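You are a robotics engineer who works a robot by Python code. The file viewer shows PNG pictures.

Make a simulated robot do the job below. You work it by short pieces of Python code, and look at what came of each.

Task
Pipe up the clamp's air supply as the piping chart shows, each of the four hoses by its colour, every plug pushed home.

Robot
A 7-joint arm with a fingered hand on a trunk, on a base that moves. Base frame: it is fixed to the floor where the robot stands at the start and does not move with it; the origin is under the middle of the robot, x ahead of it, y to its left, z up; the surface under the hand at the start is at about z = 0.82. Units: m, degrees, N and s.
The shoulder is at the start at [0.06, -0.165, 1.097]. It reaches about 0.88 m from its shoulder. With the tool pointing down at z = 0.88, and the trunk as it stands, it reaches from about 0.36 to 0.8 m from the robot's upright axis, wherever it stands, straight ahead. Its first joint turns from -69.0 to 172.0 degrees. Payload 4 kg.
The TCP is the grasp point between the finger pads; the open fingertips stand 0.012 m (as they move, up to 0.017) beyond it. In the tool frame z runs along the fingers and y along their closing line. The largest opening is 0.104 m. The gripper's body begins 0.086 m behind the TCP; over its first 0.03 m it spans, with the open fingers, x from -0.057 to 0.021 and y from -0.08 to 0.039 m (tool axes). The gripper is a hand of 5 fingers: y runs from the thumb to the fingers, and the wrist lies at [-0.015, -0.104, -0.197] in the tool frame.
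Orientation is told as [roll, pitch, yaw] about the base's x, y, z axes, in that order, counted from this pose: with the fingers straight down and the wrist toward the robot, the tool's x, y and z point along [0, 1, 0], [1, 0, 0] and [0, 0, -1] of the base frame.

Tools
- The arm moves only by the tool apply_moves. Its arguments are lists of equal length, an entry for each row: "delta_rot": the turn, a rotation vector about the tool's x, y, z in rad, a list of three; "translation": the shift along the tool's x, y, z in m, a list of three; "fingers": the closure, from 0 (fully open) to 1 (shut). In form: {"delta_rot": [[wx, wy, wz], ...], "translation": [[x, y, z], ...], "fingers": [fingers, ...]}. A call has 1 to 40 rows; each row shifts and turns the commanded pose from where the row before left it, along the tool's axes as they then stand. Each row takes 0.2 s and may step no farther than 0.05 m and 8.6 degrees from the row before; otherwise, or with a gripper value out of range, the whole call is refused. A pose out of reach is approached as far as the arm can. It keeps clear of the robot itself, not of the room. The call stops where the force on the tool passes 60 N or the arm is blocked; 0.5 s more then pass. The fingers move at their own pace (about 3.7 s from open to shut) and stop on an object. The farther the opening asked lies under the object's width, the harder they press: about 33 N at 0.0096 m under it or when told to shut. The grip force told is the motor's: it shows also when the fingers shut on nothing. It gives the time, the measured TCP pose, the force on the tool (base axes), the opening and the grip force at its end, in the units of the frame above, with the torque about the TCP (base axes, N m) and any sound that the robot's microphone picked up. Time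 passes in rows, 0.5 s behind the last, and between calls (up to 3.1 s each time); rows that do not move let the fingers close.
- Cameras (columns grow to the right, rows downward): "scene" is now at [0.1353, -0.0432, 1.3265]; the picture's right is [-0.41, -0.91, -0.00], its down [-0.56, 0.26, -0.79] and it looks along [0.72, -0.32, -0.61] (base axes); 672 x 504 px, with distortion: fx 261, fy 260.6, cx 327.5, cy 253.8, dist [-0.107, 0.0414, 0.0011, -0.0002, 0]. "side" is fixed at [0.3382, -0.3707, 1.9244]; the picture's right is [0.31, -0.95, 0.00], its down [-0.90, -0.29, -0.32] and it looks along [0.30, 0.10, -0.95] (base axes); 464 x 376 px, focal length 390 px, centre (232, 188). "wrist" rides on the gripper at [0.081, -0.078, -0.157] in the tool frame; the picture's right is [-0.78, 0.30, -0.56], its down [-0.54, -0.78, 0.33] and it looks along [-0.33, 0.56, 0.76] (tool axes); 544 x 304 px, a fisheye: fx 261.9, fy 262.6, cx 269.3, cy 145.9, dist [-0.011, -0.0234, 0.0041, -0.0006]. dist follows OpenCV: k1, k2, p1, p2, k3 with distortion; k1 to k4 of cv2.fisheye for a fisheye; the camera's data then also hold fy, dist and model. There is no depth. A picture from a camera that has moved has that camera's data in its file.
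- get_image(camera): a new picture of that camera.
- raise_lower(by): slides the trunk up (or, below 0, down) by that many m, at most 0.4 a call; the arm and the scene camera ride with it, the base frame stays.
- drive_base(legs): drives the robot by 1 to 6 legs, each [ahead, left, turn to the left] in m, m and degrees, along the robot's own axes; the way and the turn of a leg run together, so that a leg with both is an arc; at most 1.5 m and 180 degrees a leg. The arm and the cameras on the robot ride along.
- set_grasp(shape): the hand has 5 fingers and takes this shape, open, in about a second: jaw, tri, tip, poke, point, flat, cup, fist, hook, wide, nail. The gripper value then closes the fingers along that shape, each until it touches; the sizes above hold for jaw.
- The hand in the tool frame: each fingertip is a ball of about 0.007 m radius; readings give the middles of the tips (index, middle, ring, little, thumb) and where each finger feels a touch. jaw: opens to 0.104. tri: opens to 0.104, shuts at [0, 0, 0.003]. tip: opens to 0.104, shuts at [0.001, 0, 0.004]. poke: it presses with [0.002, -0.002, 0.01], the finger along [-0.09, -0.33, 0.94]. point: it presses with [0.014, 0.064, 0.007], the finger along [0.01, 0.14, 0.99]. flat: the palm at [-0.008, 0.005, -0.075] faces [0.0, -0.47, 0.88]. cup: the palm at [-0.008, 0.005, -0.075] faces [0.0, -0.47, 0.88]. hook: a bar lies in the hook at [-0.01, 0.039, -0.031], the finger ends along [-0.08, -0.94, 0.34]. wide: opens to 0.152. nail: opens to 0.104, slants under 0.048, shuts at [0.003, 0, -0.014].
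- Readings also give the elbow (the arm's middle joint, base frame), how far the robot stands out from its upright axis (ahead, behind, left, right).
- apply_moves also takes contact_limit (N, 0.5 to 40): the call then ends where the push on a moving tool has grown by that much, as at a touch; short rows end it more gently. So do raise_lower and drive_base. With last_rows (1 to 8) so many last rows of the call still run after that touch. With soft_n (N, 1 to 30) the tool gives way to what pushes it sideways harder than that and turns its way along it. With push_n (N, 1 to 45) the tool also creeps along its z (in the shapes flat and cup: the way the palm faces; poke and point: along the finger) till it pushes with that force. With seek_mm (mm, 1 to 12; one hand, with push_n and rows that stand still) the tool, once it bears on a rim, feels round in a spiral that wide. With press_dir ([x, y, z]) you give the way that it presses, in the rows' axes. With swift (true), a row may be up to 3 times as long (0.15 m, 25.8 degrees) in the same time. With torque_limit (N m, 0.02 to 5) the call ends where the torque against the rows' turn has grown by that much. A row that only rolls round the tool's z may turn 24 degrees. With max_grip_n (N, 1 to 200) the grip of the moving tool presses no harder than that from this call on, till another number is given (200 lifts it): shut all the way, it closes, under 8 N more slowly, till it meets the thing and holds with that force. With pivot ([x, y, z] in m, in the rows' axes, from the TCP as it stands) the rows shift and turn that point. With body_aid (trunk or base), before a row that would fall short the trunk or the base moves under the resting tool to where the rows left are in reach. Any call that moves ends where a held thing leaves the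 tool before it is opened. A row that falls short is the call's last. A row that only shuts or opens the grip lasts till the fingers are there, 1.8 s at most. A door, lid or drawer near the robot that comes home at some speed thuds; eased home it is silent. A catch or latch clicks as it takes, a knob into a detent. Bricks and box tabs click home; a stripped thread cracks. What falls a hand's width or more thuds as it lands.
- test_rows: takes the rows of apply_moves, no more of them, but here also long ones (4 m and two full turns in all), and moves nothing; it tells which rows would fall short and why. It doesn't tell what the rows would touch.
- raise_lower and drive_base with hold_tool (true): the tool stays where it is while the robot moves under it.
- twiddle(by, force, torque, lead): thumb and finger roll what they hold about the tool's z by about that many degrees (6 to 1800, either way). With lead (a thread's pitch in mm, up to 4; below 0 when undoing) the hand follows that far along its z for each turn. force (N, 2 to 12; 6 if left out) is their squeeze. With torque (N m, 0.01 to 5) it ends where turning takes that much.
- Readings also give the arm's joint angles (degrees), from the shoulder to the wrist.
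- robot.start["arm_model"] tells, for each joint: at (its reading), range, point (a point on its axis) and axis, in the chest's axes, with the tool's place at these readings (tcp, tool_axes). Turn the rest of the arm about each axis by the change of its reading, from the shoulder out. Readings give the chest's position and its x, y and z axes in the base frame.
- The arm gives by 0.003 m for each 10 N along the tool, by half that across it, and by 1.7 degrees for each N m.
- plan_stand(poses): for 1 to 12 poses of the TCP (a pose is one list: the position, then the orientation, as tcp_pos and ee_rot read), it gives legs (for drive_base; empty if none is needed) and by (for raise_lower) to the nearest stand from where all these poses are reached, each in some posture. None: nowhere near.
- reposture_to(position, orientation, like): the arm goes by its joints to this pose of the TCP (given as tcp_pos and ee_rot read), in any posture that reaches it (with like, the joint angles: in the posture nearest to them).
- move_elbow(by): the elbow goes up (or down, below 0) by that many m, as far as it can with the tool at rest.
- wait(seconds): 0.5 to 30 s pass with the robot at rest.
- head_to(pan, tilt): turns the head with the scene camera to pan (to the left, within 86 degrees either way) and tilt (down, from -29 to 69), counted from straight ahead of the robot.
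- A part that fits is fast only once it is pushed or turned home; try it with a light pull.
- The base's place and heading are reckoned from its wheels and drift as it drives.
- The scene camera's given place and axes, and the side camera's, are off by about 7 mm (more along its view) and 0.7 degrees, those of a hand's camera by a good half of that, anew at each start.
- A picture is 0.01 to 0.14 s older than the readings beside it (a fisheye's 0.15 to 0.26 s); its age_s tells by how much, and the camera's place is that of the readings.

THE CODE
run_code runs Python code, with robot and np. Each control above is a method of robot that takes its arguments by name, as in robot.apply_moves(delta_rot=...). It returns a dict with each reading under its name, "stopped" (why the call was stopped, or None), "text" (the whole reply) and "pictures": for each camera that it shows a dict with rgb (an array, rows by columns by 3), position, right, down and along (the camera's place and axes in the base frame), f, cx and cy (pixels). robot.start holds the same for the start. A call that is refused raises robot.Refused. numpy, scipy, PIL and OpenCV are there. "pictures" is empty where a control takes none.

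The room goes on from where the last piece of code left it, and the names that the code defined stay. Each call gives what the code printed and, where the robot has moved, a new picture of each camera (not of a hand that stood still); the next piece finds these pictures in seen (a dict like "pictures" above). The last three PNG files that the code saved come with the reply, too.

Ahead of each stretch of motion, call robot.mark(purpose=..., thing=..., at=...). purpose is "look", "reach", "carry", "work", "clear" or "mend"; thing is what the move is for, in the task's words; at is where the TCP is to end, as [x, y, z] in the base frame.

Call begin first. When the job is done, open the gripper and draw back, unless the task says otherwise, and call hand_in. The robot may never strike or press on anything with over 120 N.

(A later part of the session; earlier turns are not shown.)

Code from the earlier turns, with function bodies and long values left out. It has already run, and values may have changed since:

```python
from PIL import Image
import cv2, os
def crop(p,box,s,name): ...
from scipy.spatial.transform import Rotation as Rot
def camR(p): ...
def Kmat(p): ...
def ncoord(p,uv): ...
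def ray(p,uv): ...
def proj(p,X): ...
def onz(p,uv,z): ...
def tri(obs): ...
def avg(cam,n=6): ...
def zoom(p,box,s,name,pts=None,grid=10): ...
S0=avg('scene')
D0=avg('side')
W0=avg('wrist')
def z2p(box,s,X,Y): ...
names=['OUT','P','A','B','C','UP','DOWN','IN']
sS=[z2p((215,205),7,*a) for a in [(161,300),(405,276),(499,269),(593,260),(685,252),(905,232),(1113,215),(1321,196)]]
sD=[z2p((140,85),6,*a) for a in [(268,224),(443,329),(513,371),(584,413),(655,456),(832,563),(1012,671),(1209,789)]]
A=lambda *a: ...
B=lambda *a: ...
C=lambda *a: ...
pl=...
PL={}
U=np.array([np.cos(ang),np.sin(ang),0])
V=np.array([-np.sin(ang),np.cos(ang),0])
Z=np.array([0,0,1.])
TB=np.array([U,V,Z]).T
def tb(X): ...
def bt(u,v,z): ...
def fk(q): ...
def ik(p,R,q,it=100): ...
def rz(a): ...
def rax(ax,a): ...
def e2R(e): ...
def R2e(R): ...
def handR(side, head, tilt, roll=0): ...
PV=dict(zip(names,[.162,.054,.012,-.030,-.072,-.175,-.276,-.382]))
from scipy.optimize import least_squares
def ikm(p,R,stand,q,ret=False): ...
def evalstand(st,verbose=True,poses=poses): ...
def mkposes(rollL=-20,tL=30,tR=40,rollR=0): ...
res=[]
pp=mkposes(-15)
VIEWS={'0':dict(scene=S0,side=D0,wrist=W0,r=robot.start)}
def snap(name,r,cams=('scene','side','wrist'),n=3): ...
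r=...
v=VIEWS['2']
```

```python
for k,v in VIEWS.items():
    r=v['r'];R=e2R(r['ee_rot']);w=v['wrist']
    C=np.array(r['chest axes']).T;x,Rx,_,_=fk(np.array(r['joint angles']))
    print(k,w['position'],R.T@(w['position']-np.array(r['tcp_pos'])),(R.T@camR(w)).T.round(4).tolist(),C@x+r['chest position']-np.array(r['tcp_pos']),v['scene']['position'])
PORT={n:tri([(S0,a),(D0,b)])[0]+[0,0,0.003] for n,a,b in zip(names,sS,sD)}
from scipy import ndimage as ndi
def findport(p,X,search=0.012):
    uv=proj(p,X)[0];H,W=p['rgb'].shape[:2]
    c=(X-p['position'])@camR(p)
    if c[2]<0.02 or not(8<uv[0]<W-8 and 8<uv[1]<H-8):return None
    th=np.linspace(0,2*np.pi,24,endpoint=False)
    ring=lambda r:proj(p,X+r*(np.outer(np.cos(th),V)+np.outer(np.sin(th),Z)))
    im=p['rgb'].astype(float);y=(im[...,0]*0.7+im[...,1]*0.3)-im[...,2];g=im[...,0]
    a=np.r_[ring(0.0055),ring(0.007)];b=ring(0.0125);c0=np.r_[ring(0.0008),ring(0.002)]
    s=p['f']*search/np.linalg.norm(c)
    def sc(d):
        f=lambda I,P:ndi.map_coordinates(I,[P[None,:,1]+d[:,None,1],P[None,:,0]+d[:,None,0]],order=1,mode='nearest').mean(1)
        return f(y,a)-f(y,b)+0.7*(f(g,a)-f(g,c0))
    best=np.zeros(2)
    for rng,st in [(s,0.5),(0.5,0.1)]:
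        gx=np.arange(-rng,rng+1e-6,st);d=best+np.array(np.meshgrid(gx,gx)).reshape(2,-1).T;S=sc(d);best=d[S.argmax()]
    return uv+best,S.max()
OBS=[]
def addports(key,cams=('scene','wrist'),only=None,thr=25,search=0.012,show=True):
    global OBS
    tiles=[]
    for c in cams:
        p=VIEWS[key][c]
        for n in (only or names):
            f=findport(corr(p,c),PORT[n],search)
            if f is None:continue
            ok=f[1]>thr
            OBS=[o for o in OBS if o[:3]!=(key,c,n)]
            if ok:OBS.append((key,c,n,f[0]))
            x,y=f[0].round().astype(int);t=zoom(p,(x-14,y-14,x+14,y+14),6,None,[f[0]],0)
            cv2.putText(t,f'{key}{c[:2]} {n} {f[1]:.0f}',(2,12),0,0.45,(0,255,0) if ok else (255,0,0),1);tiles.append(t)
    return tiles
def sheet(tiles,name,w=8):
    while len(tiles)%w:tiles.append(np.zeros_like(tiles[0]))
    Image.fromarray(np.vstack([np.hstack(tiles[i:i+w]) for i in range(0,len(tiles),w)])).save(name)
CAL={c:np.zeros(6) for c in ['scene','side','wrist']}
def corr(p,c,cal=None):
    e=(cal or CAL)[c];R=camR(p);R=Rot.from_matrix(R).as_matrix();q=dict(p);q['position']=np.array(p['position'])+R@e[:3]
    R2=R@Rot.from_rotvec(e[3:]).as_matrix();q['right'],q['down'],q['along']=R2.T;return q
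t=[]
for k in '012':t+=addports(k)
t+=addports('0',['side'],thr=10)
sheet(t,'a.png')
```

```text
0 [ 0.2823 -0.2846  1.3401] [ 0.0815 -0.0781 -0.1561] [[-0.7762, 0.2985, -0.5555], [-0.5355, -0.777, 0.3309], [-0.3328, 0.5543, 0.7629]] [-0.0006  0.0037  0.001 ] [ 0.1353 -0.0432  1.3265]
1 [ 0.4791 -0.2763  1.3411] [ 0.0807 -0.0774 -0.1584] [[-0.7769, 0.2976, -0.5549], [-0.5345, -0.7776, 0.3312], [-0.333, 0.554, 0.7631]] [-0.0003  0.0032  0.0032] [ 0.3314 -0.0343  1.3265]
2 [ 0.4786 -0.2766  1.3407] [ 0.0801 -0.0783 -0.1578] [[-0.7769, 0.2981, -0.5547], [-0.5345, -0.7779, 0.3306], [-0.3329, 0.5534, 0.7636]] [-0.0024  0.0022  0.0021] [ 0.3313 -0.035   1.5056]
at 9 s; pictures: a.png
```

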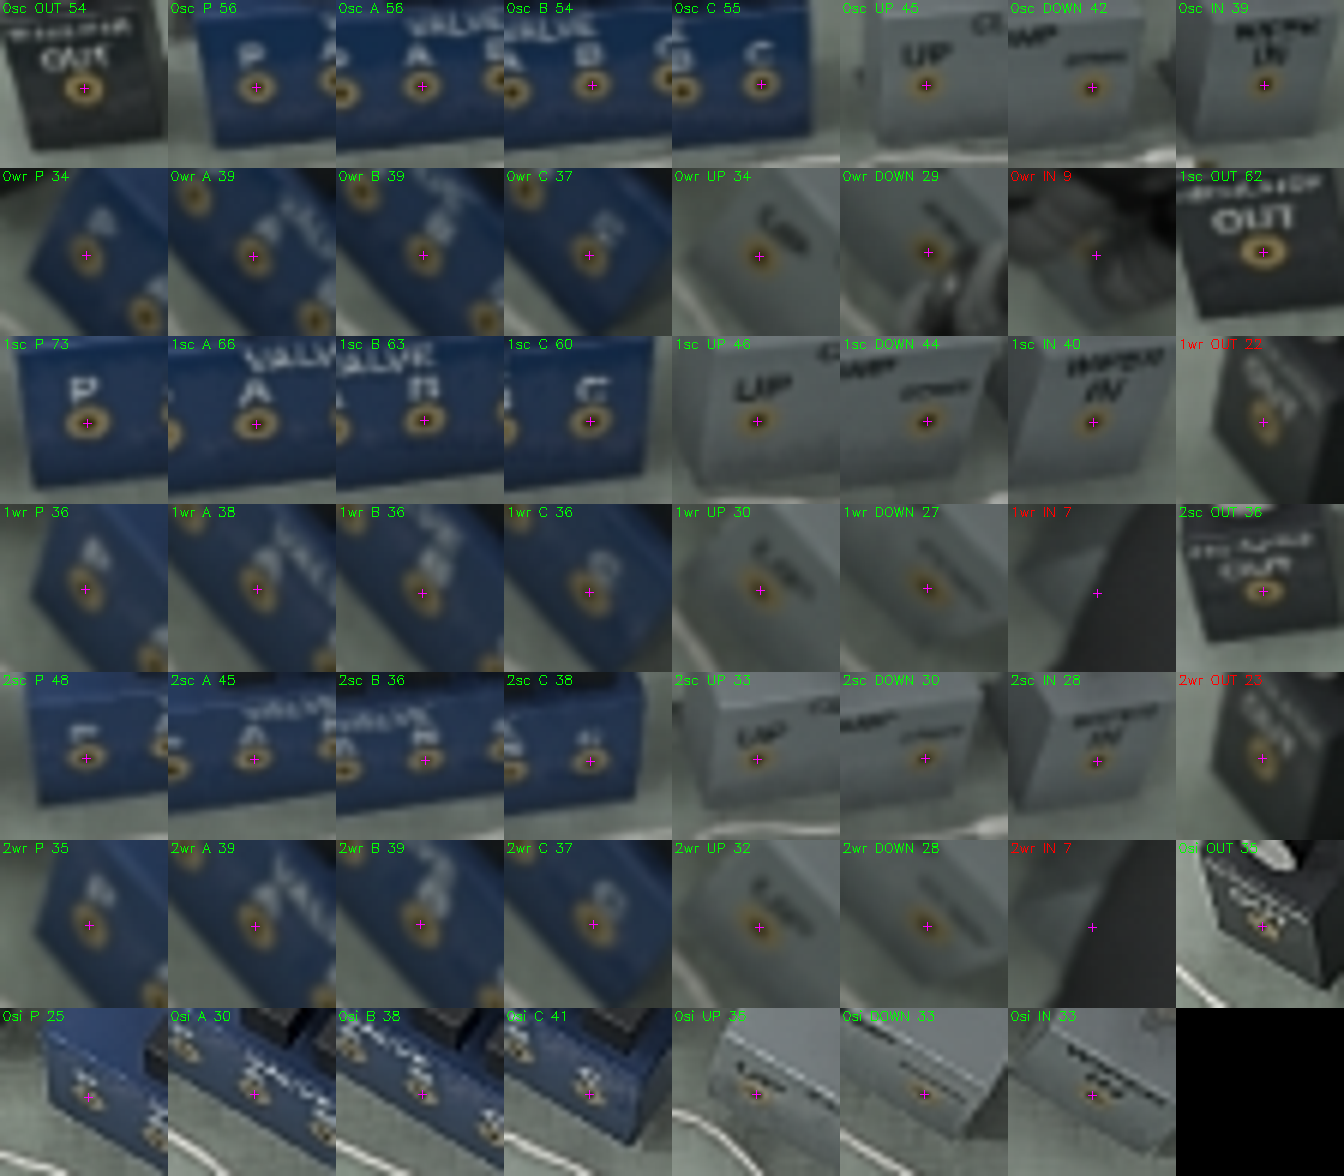

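```python
from scipy.interpolate import CubicSpline, PchipInterpolator
from scipy.spatial.transform import Slerp
CAMp=np.array([0.0808,-0.0779,-0.1573])
CAMR=Rot.from_matrix([e2R(v['r']['ee_rot']).T@camR(v['wrist']) for v in VIEWS.values()]).mean().as_matrix()
def toolof(w):
    R=Rot.from_matrix(camR(w)).as_matrix()@CAMR.T; return np.array(w['position'])-R@CAMp,R
def here(): return toolof(robot.get_image(camera='wrist')['pictures']['wrist'])
PIN=np.array([0.0005,0,0.0035])
ST={'f':0.0}
def rows_for(wps,f=None,start=None,vmax=0.04,wmax=7.0,nmin=1,ease=True):
    # wps: list of (pinch position, R); smooth path through them
    p0,R0=start or here()
    Ps=np.array([p0+R0@PIN]+[w[0] for w in wps]);Rs=Rot.from_matrix([R0]+[w[1] for w in wps])
    seg=np.maximum(np.linalg.norm(np.diff(Ps,axis=0),axis=1)/vmax,np.degrees((Rs[:-1].inv()*Rs[1:]).magnitude())/wmax)+1e-6
    s=np.r_[0,np.cumsum(seg)];sp=PchipInterpolator(s,Ps@TB);sl=Slerp(s,Rs)
    n=max(nmin,int(np.ceil(s[-1]-1e-3)))
    while True:
        w=np.ones(n)
        if ease and n>=4:w=np.minimum(1,np.minimum(np.arange(n)+1,n-np.arange(n))/2.5)
        t=np.clip(np.r_[0,np.cumsum(w)]/w.sum()*s[-1],0,s[-1]);R=sl(t).as_matrix();P_=sp(t)@TB.T-R@PIN
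        dr=[Rot.from_matrix(R[i].T@R[i+1]).as_rotvec() for i in range(n)];dt=[R[i].T@(P_[i+1]-P_[i]) for i in range(n)]
        if np.linalg.norm(dt,axis=1).max()<=min(0.0495,vmax*1.2) and np.degrees(np.linalg.norm(dr,axis=1).max())<=min(8.5,wmax*1.2):break
        n+=1
    f=ST['f'] if f is None else f
    return dict(delta_rot=[a.tolist() for a in dr],translation=[a.tolist() for a in dt],fingers=[float(f)]*n)
def brief(r):
    p,R=here()
    skip=('tcp_pos','trunk','robot x','stands','chest axes','head','shape','elbow')
    print('; '.join(l for l in r['text'].split('\n') if not l.startswith(skip)))
    print('  pinch uvz',tb(p+R@PIN),'elbow uvz',tb(r['elbow']).round(3))
def go(wps,f=None,vmax=0.04,wmax=7.0,nmin=1,ease=True,start=None,test=True,**kw):
    rows=rows_for(wps,f,start,vmax,wmax,nmin,ease)
    if test:
        t=robot.test_rows(**rows)['text']
        if not t.startswith('every row'):print(t);raise Exception('reach')
    r=robot.apply_moves(**rows,**kw);ST['f']=rows['fingers'][-1];ST['r']=r;ST['cmd']=(wps[-1][0]-wps[-1][1]@PIN,wps[-1][1])
    print(len(rows['fingers']),'rows');brief(r)
    p,R=here();print('  err mm',(tb(p+R@PIN-wps[-1][0])*1000).round(1),'deg',np.degrees(Rot.from_matrix(R@wps[-1][1].T).as_rotvec()).round(2))
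    return r
Rg=handR(1,80,30,5);pg=bt(0.755,0.25,0.885)
robot.mark(purpose='reach',thing='white hose, left plug',at=bt(0.793,0.258,0.828).tolist())
r=go([(bt(0.70,0.13,1.01),handR(1,82,22,4)),(pg,Rg)],f=0.70)
snap('3',r)
zoom(VIEWS['3']['wrist'],(100,0,400,304),4,'a.png',grid=20)
zoom(VIEWS['3']['scene'],(190,270,340,400),8,'b.png')
zoom(VIEWS['3']['side'],(110,70,250,200),8,'c.png')
```

```text
15 rows
clock: 13.6; ee_rot: [30.1, -4.8, -24.6]; contact_force: [0.8, 0.6, -0.2]; wrist_torque: [-0.02, -0.03, -0.02]; grip_width: 0.0306; gripper_force: 0.1; fingertips: [[0.0001, 0.0214, 0.0045], [-0.01, -0.0044, -0.0473], [-0.0257, -0.0071, -0.0548], [-0.0356, -0.0082, -0.0622], [-0.0004, -0.0241, 0.0029]]; joint angles: [34.2, 20.6, -57.4, 96.0, -0.4, -65.9, 95.8]; joints allow a turn about the tool's z of: [150.0, -360.0]; chest position: [0.1995, 0.007, 1.2768]
  pinch uvz [0.7542 0.2519 0.8867] elbow uvz [ 0.496 -0.138  1.016]
  err mm [-0.8  1.9  1.7] deg [0.05 0.01 0.02]
at 14 s; pictures: scene, wrist, side, a.png, b.png, c.png
```

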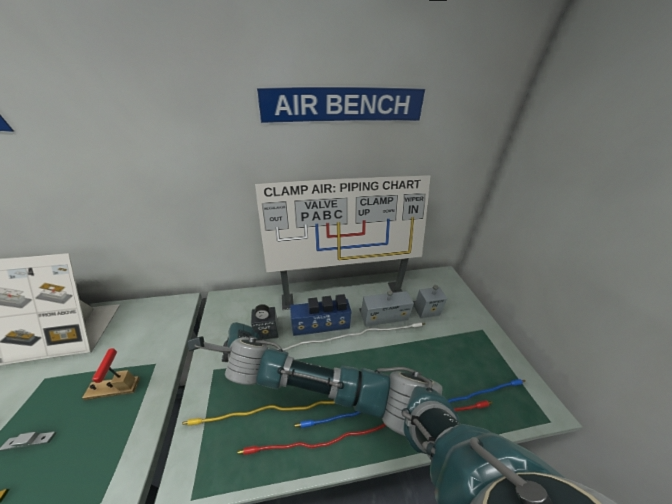

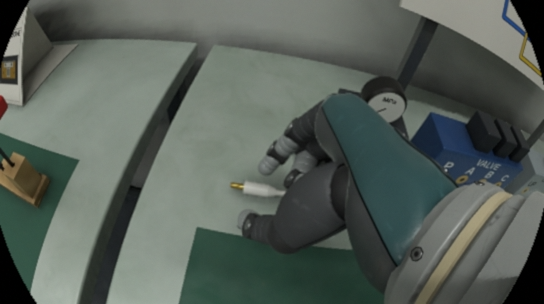

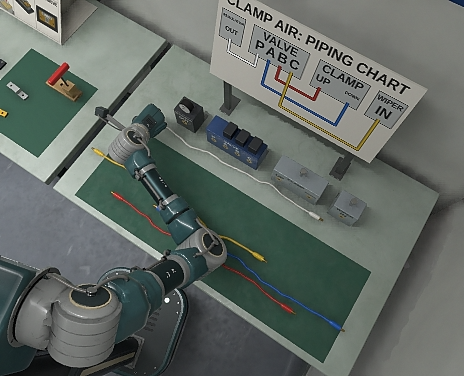

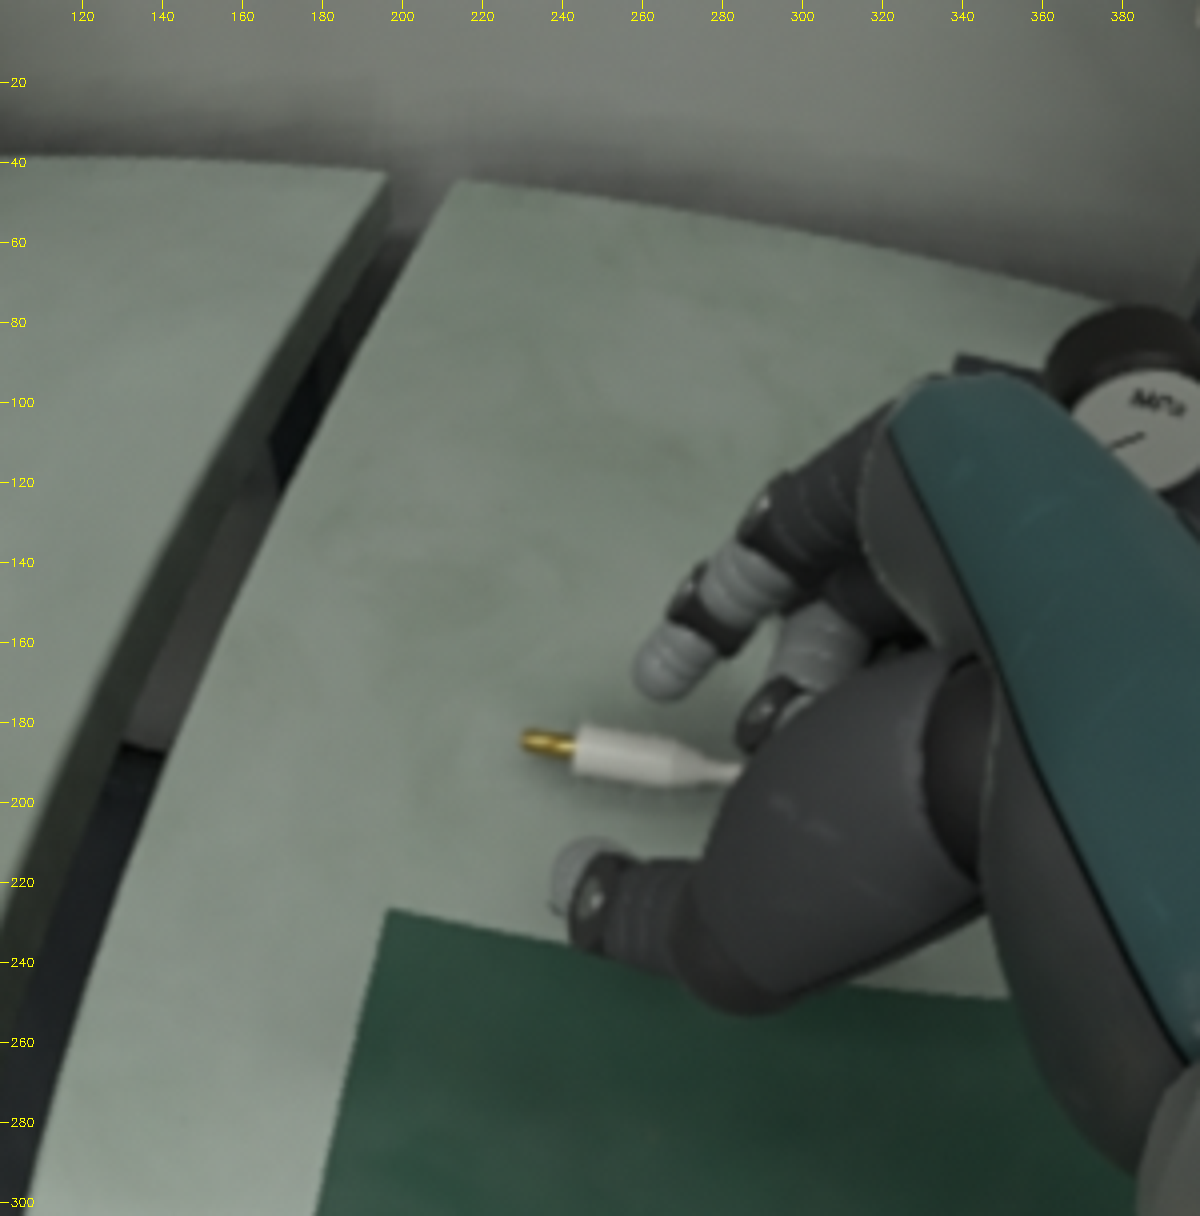

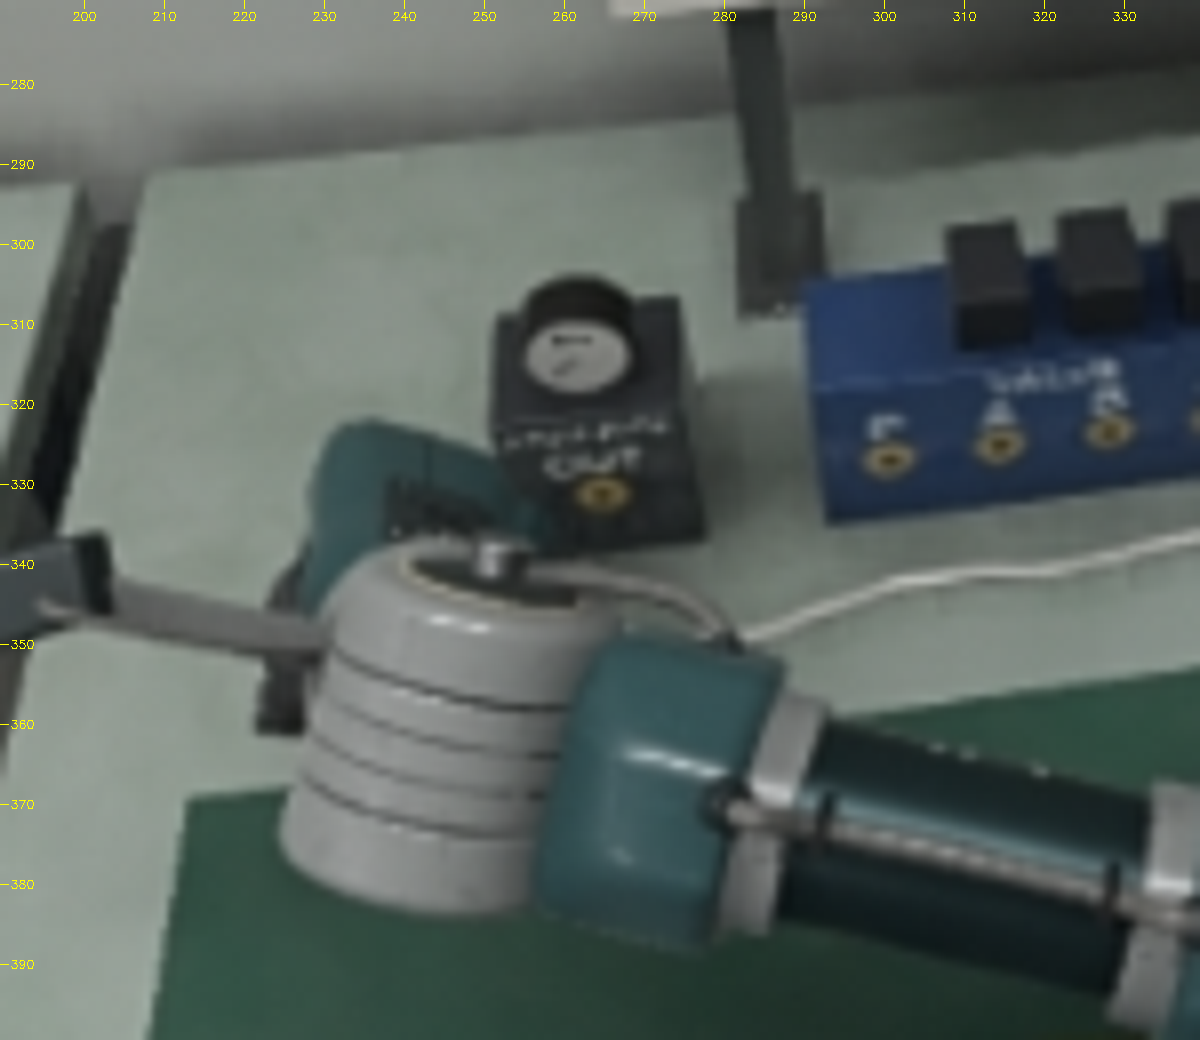

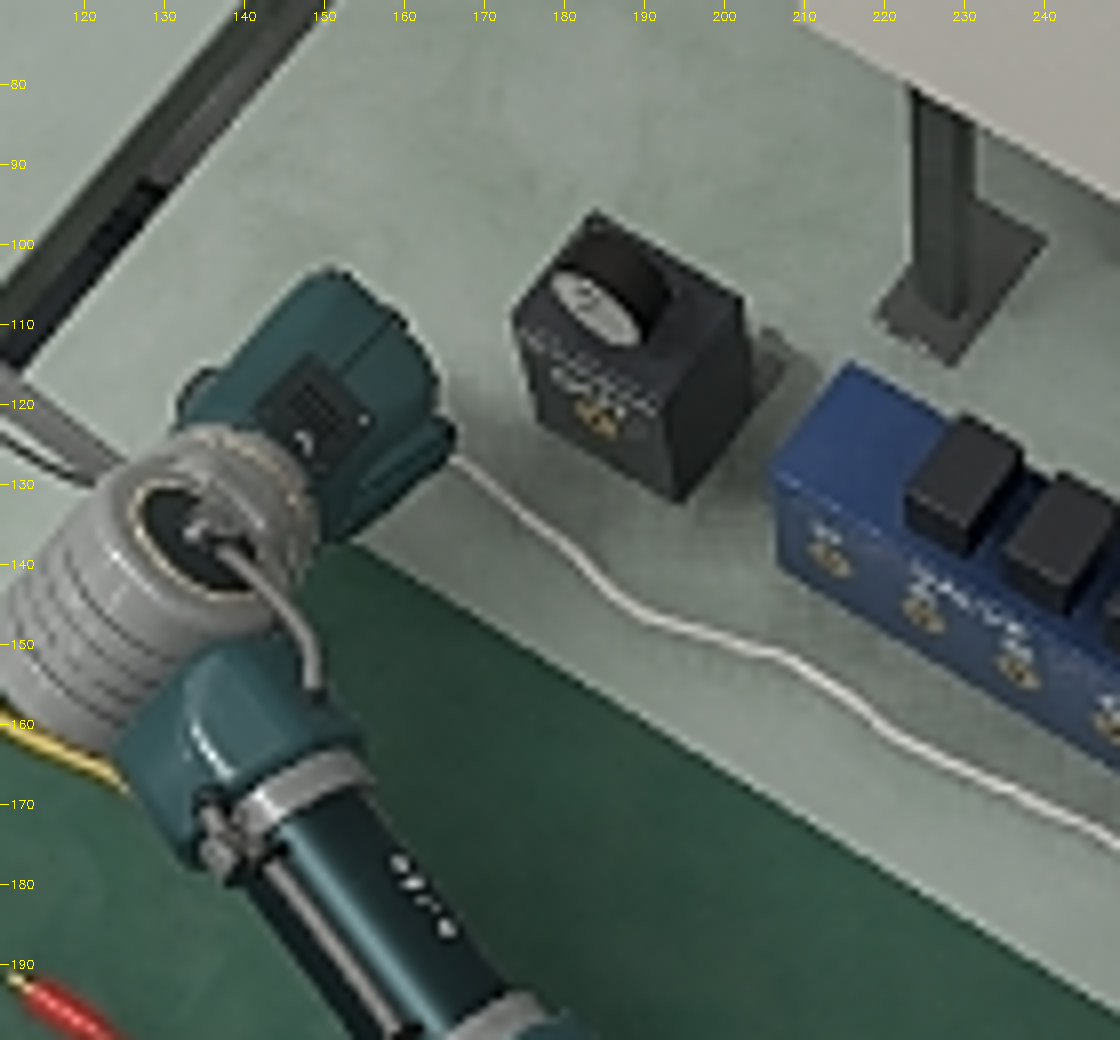

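```python
PTS={'matBL':bt(0.742,0.313,0.818),'matBR':bt(0.742,-0.527,0.815),'matFL':bt(0.463,0.311,0.818),'matFR':bt(0.463,-0.527,0.815)}
def findcorner(p,X,su,sv,search=0.015):
    # mat lies toward (su*U, sv*V) from X
    uv=proj(p,X)[0];H,W=p['rgb'].shape[:2];c=(X-p['position'])@camR(p)
    if c[2]<0.02 or not(10<uv[0]<W-10 and 10<uv[1]<H-10):return None
    D=np.linalg.norm(c);px=D/p['f'];g=p['rgb'][...,0].astype(float)
    t=np.linspace(3*px,14*px,12)[:,None];e=1.2*px
    groups=[(X+t*su*U+e*sv*V,X+t*su*U-e*sv*V),(X+t*sv*V+e*su*U,X+t*sv*V-e*su*U)]
    groups=[(proj(p,a),proj(p,b)) for a,b in groups]
    best=np.zeros(2)
    for rng,st in [(search/px,0.5),(0.5,0.1)]:
        gx=np.arange(-rng,rng+1e-6,st);d=best+np.array(np.meshgrid(gx,gx)).reshape(2,-1).T
        f=lambda P:ndi.map_coordinates(g,[P[None,:,1]+d[:,None,1],P[None,:,0]+d[:,None,0]],order=1,mode='nearest').mean(1)
        S=np.array([f(b)-f(a) for a,b in groups]);i=S.sum(0).argmax();best=d[i]
    return uv+best,S[:,i].min()
def addcorners(key,cams=('scene','wrist'),thr=25):
    global OBS
    tiles=[]
    for c in cams:
        p=VIEWS[key][c]
        for n,su,sv in [('matBL',-1,-1),('matBR',-1,1),('matFL',1,-1),('matFR',1,1)]:
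            f=findcorner(corr(p,c),PTS[n],su,sv)
            if f is None:continue
            ok=f[1]>thr;OBS=[o for o in OBS if o[:3]!=(key,c,n)]
            if ok:OBS.append((key,c,n,f[0]))
            x,y=f[0].round().astype(int);t=zoom(p,(x-14,y-14,x+14,y+14),6,None,[f[0]],0)
            cv2.putText(t,f'{key}{c[:2]} {n} {f[1]:.0f}',(2,12),0,0.45,(0,255,0) if ok else (255,0,0),1);tiles.append(t)
    return tiles
t=[]
for k in '0123':t+=addcorners(k)
t+=addcorners('0',['side'])
sheet(t,'a.png')
zoom(VIEWS['3']['wrist'],(215,140,305,240),12,'b.png',pts=proj(VIEWS['3']['wrist'],[toolof(VIEWS['3']['wrist'])[0]+toolof(VIEWS['3']['wrist'])[1]@np.array(f) for f in VIEWS['3']['r']['fingertips']]))
zoom(VIEWS['3']['wrist'],(400,100,544,210),9,'c.png',pts=proj(VIEWS['3']['wrist'],[PORT[n] for n in names[1:5]]))
```

```text
at 14 s; pictures: a.png, b.png, c.png
```

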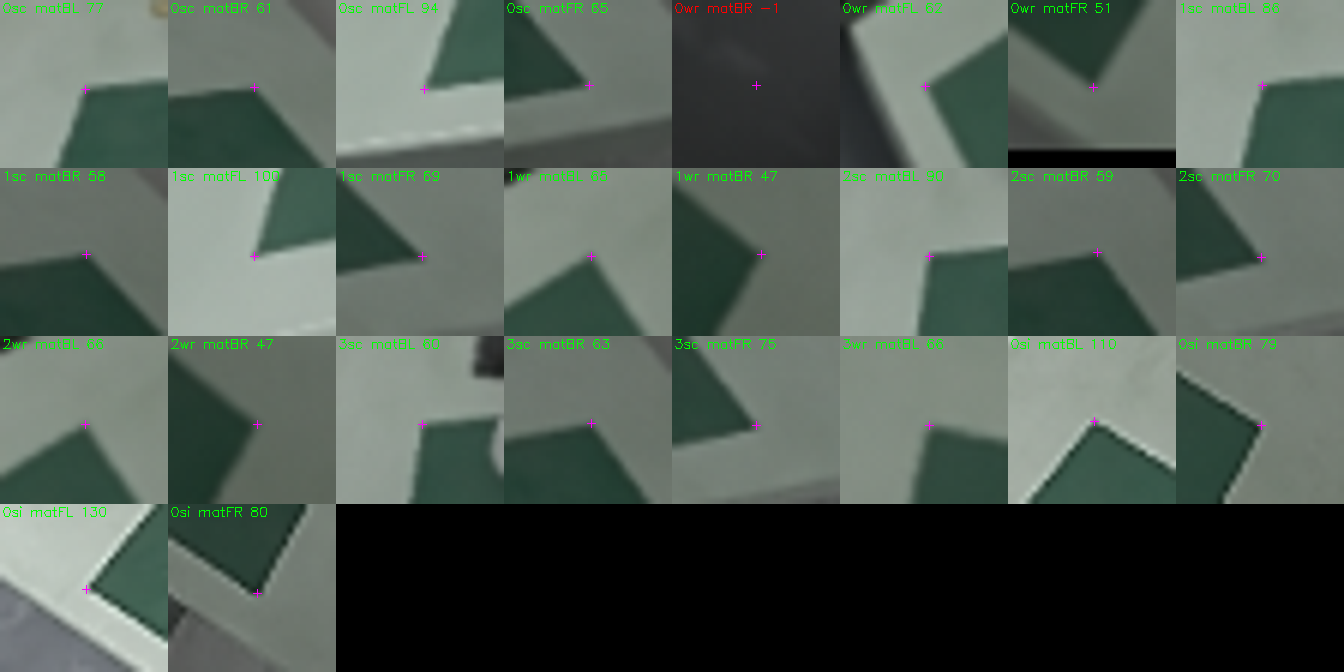

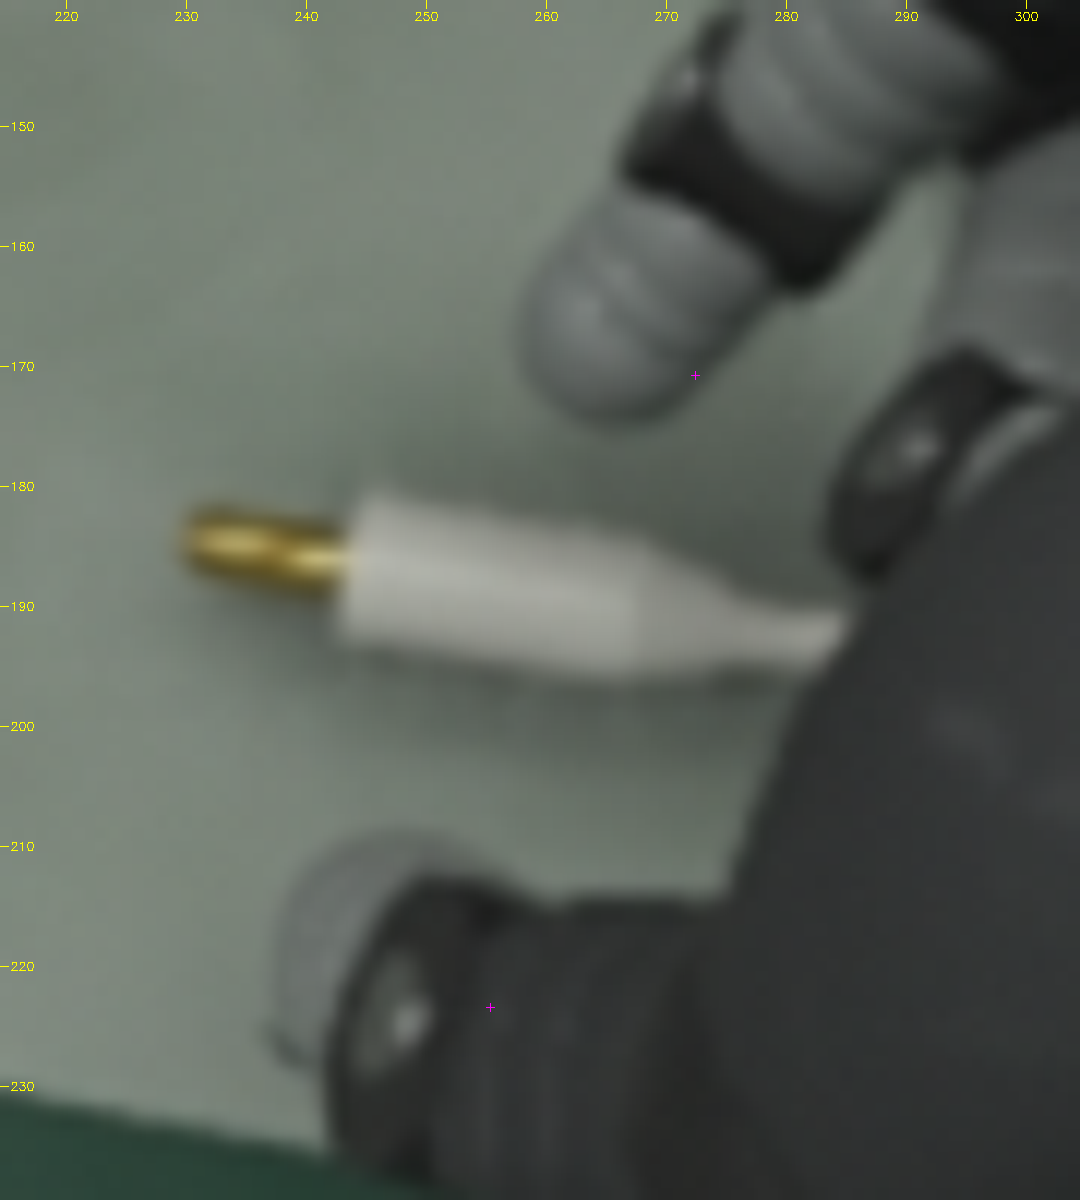

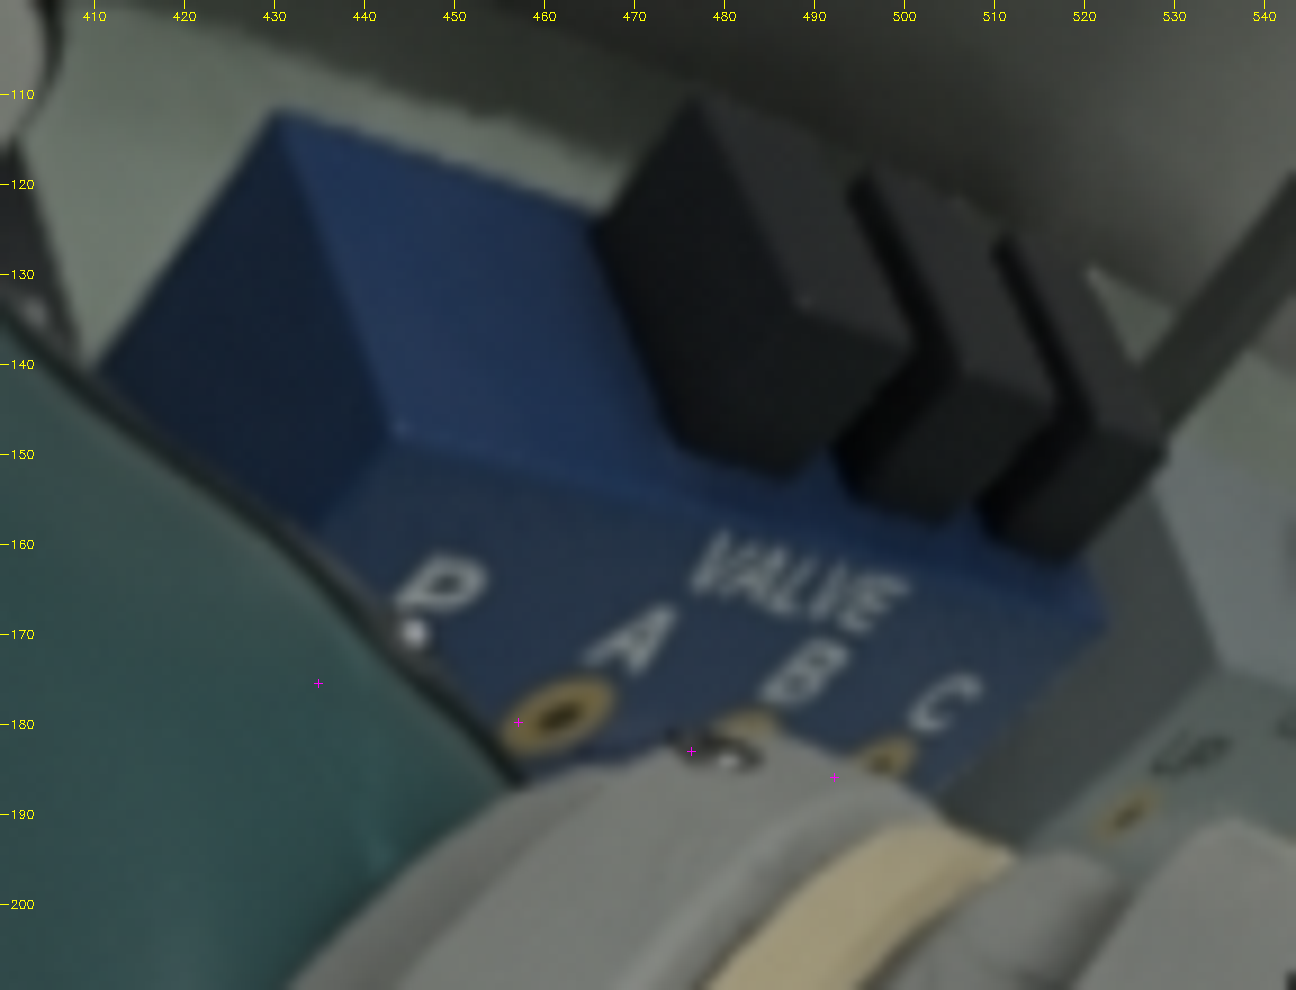

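```python
OBS+= [('3','wrist','A',np.array(z2p((400,100),9,559,716))),('3','wrist','C',np.array(z2p((400,100),9,882,763))),('3','wrist','UP',np.array(z2p((400,100),9,1127,815)))]
_=addports('3',['scene'])
TOBS=[('3','wrist',np.array(VIEWS['3']['r']['fingertips'][0]),np.array(z2p((215,140),12,620,333)),0.7),
      ('3','wrist',np.array(VIEWS['3']['r']['fingertips'][4]),np.array(z2p((215,140),12,398,952)),1.0),
      ('0','scene',np.array(VIEWS['0']['r']['fingertips'][4]),np.array(z2p((420,0),5,420,1061)),1.0),
      ('2','scene',np.array(VIEWS['2']['r']['fingertips'][4]),np.array(z2p((400,210),10,600,976)),1.0),
      ('2','wrist',np.array(VIEWS['2']['r']['fingertips'][4]),np.array(z2p((0,0),4,922,1066)),1.2)]
MAP=np.r_[0.0,0.823,0.853,[PV[n] for n in names],0.742,0.463,0.313,-0.527,0.817]
def mappts(m):
    R=TB@rz(np.degrees(m[0]));c=np.array([0.8,-0.1,0]);f=lambda u,v,z:R@(np.array([u,v,z])-c)+TB@c
    d={n:f(m[1],m[3+i],m[2]) for i,n in enumerate(names)}
    d.update(matBL=f(m[11],m[13],m[15]),matBR=f(m[11],m[14],m[15]),matFL=f(m[12],m[13],m[15]),matFR=f(m[12],m[14],m[15]));return d
EXTRA=[]
def BA(verbose=True):
    global MAP,CAL,ZT
    def res(x,rep=False):
        m=x[:16];cal={'scene':x[16:22],'side':x[22:28],'wrist':x[28:34]};od=x[34:37];d=mappts(m);out=[];cache={}
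        def cam(k,c):
            if (k,c) not in cache:cache[k,c]=corr(VIEWS[k][c],c,cal)
            return cache[k,c]
        for k,c,n,uv in OBS:
            X=d[n]
            if k=='0' and c!='side':X=rz(np.degrees(od[2]))@X+[od[0],od[1],0]
            e=proj(cam(k,c),X)[0]-uv;out+=list(e/(0.3 if c!='wrist' else 0.4))
            if rep and np.abs(e).max()>0.8:print(k,c,n,e.round(2))
        for k,c,t,uv,s in TOBS:
            p,R=toolof(VIEWS[k]['wrist']);e=proj(cam(k,c),p+R@t)[0]-uv;out+=list(e/s)
            if rep and verbose:print('tip',k,c,e.round(2))
        for c,s in [('scene',1),('side',1.3),('wrist',0.6)]:out+=list(cal[c]/(s*np.array([.005,.005,.008,.008,.008,.008])))
        out+=list(od/[.005,.005,.006])
        for i,val,s in EXTRA:out.append((m[i]-val)/s)
        return np.array(out)
    x0=np.r_[MAP,CAL['scene'],CAL['side'],CAL['wrist'],0,0,0]
    s=least_squares(res,x0,loss='soft_l1',f_scale=2,x_scale=0.01);x=s.x;res(x,True)
    sd=np.sqrt(np.diag(np.linalg.inv(s.jac.T@s.jac)))
    MAP=x[:16];CAL.update(scene=x[16:22],side=x[22:28],wrist=x[28:34]);d=mappts(MAP);ZT=MAP[15]
    for n in names:PORT[n]=d[n]
    for n in PTS:PTS[n]=d[n]
    print('map',MAP,'\nsd',sd[:16],'\n',CAL,x[34:],'rms',np.sqrt(np.mean(s.fun**2)))
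BA()
def C_(k,c='wrist'):return corr(VIEWS[k][c],c)
for uv in [(183,540),(350,561),(640,602),(735,628)]:print(tb(onz(C_('3'),z2p((215,140),12,*uv),ZT+0.0065)))
for a in pl['wL'][1]:print(tb(onz(C_('0','side'),a,ZT+0.0065)))
print(np.linalg.norm(C_('3')['position']-bt(.79,.26,.825))*150/12/262)
```

```text
3 wrist C [-1.05  0.58]
tip 3 wrist [-0.5 -0.3]
tip 3 wrist [0.02 0.69]
tip 0 scene [0.56 0.62]
tip 2 scene [ 0.58 -0.51]
tip 2 wrist [ 0.49 -1.11]
map [-0.001   0.8194  0.8591  0.1537  0.0469  0.0049 -0.0371 -0.079  -0.1807 -0.2805 -0.3849  0.7396  0.4608  0.3031 -0.5341  0.8194] 
sd [0.0017 0.001  0.0015 0.0007 0.0007 0.0007 0.0007 0.0007 0.0008 0.0009 0.0011 0.0012 0.001  0.0006 0.0013 0.0017] 
 {'scene': array([ 0.0003, -0.0043, -0.0001,  0.0024,  0.0057, -0.009 ]), 'side': array([-0.0032, -0.0043,  0.0035, -0.005 ,  0.0063, -0.0051]), 'wrist': array([ 0.0055,  0.0031,  0.0007,  0.    , -0.0012, -0.0005])} [0.001  0.0011 0.0013] rms 0.5040960136216389
[0.7889 0.2804 0.8259]
[0.7897 0.2662 0.8259]
[0.7905 0.2416 0.8259]
[0.7895 0.2333 0.8259]
[0.791  0.281  0.8259]
[0.7893 0.268  0.8259]
[0.7913 0.2367 0.8259]
0.012704187637581332
at 14 s; pictures: none, as the robot has not moved
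```

```python
p3,R3=toolof(VIEWS['3']['wrist'])
HP=[]
for a,b in [((355,425),(325,272)),((440,440),(385,300)),((500,470),(432,355)),((548,530),(456,435))]:
    X,e=tri([(C_('3','scene'),z2p((190,270),8,*a)),(C_('3','side'),z2p((110,70),8,*b))]);HP.append(R3.T@(X-p3));print(HP[-1],e)
print('reg TL',tb(tri([(C_('3','scene'),z2p((190,270),8,489,428)),(C_('3','side'),z2p((110,70),8,512,315))])[0]))
print('reg TR',tb(tri([(C_('3','scene'),z2p((190,270),8,690,412)),(C_('3','side'),z2p((110,70),8,668,408))])[0]))
for head,tilt,roll in [(90,30,0),(85,30,2),(80,30,2),(75,30,2)]:
    R=handR(1,head,tilt,roll);print(head,tb(bt(0.790,0.251,0.827)+(np.array(HP)-PIN)@R.T).round(3).tolist())
```

```text
[ 0.0162  0.0298 -0.0901] [0.0019, 0.0019]
[-0.008   0.0374 -0.086 ] [0.0058, 0.0058]
[-0.0317  0.0374 -0.0789] [0.0048, 0.0048]
[-0.0557  0.0258 -0.0701] [0.0027, 0.0027]
reg TL [0.8225 0.188  0.9018]
reg TR [0.8226 0.1179 0.8991]
90 [[0.82, 0.218, 0.916], [0.827, 0.199, 0.9], [0.827, 0.182, 0.882], [0.816, 0.166, 0.863]]
85 [[0.814, 0.216, 0.917], [0.82, 0.196, 0.902], [0.819, 0.179, 0.884], [0.807, 0.164, 0.864]]
80 [[0.81, 0.214, 0.917], [0.815, 0.194, 0.902], [0.813, 0.177, 0.884], [0.799, 0.163, 0.864]]
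75 [[0.807, 0.212, 0.917], [0.81, 0.192, 0.902], [0.806, 0.175, 0.884], [0.792, 0.162, 0.864]]
at 14 s; pictures: none, as the robot has not moved
```

```python
Rg=handR(1,80,30,2)
r=go([(bt(0.785,0.251,0.853),Rg),(bt(0.790,0.251,0.837),Rg)],f=0.76,vmax=0.018)
snap('4',r)
p,R=here();e=tb(p+R@PIN)-[0.790,0.251,0.837]
if np.abs(e).max()<0.003 and np.linalg.norm(r['contact_force'])<3:
    r=go([(bt(0.7903,0.251,0.824),Rg)],vmax=0.002,ease=False,contact_limit=2.5)
    snap('5',r)
    zoom(VIEWS['5']['wrist'],(200,130,320,250),9,'b.png')
zoom(VIEWS['4']['wrist'],(200,130,320,250),9,'a.png')
```

```text
4 rows
clock: 14.9; ee_rot: [30.0, -1.8, -24.6]; contact_force: [0.2, 0.3, -0.7]; wrist_torque: [-0.02, 0.0, -0.01]; grip_width: 0.0242; gripper_force: 0.0; fingertips: [[-0.0004, 0.0189, 0.0037], [-0.0086, -0.0038, -0.0471], [-0.0257, -0.0071, -0.0548], [-0.0362, -0.008, -0.0605], [0.0002, -0.0203, 0.0028]]; joint angles: [35.0, 18.2, -56.3, 82.5, 3.0, -55.5, 93.5]; joints allow a turn about the tool's z of: [130.0, -150.0]; chest position: [0.1997, 0.007, 1.2768]
  pinch uvz [0.7906 0.2497 0.8364] elbow uvz [ 0.501 -0.12   1.012]
  err mm [ 0.6 -1.3 -0.6] deg [0.15 0.06 0.12]
7 rows
clock: 16.6; ee_rot: [30.0, -1.7, -24.7]; contact_force: [0.0, -1.4, 1.4]; wrist_torque: [0.03, 0.03, 0.03]; grip_width: 0.0229; gripper_force: 0.1; fingertips: [[-0.0004, 0.0189, 0.0037], [-0.0086, -0.0038, -0.0471], [-0.0257, -0.0071, -0.0548], [-0.0362, -0.008, -0.0605], [0.0002, -0.0203, 0.0028]]; touch: [-, -, -, -, [-0.005, -0.0217, 0.0114]]; joint angles: [35.3, 18.0, -57.2, 81.4, 2.8, -54.7, 94.4]; joints allow a turn about the tool's z of: [120.0, -140.0]; chest position: [0.1993, 0.0068, 1.2773]; stopped in row 6: the force on the tool changed by as much as was asked; the commanded pose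 now lies on the row's line, as far along as the tool got
  pinch uvz [0.7891 0.2513 0.8309] elbow uvz [ 0.501 -0.118  1.015]
  err mm [-1.2  0.3  6.9] deg [0.05 0.15 0.07]
at 17 s; pictures: scene, wrist, side, b.png, a.png
```

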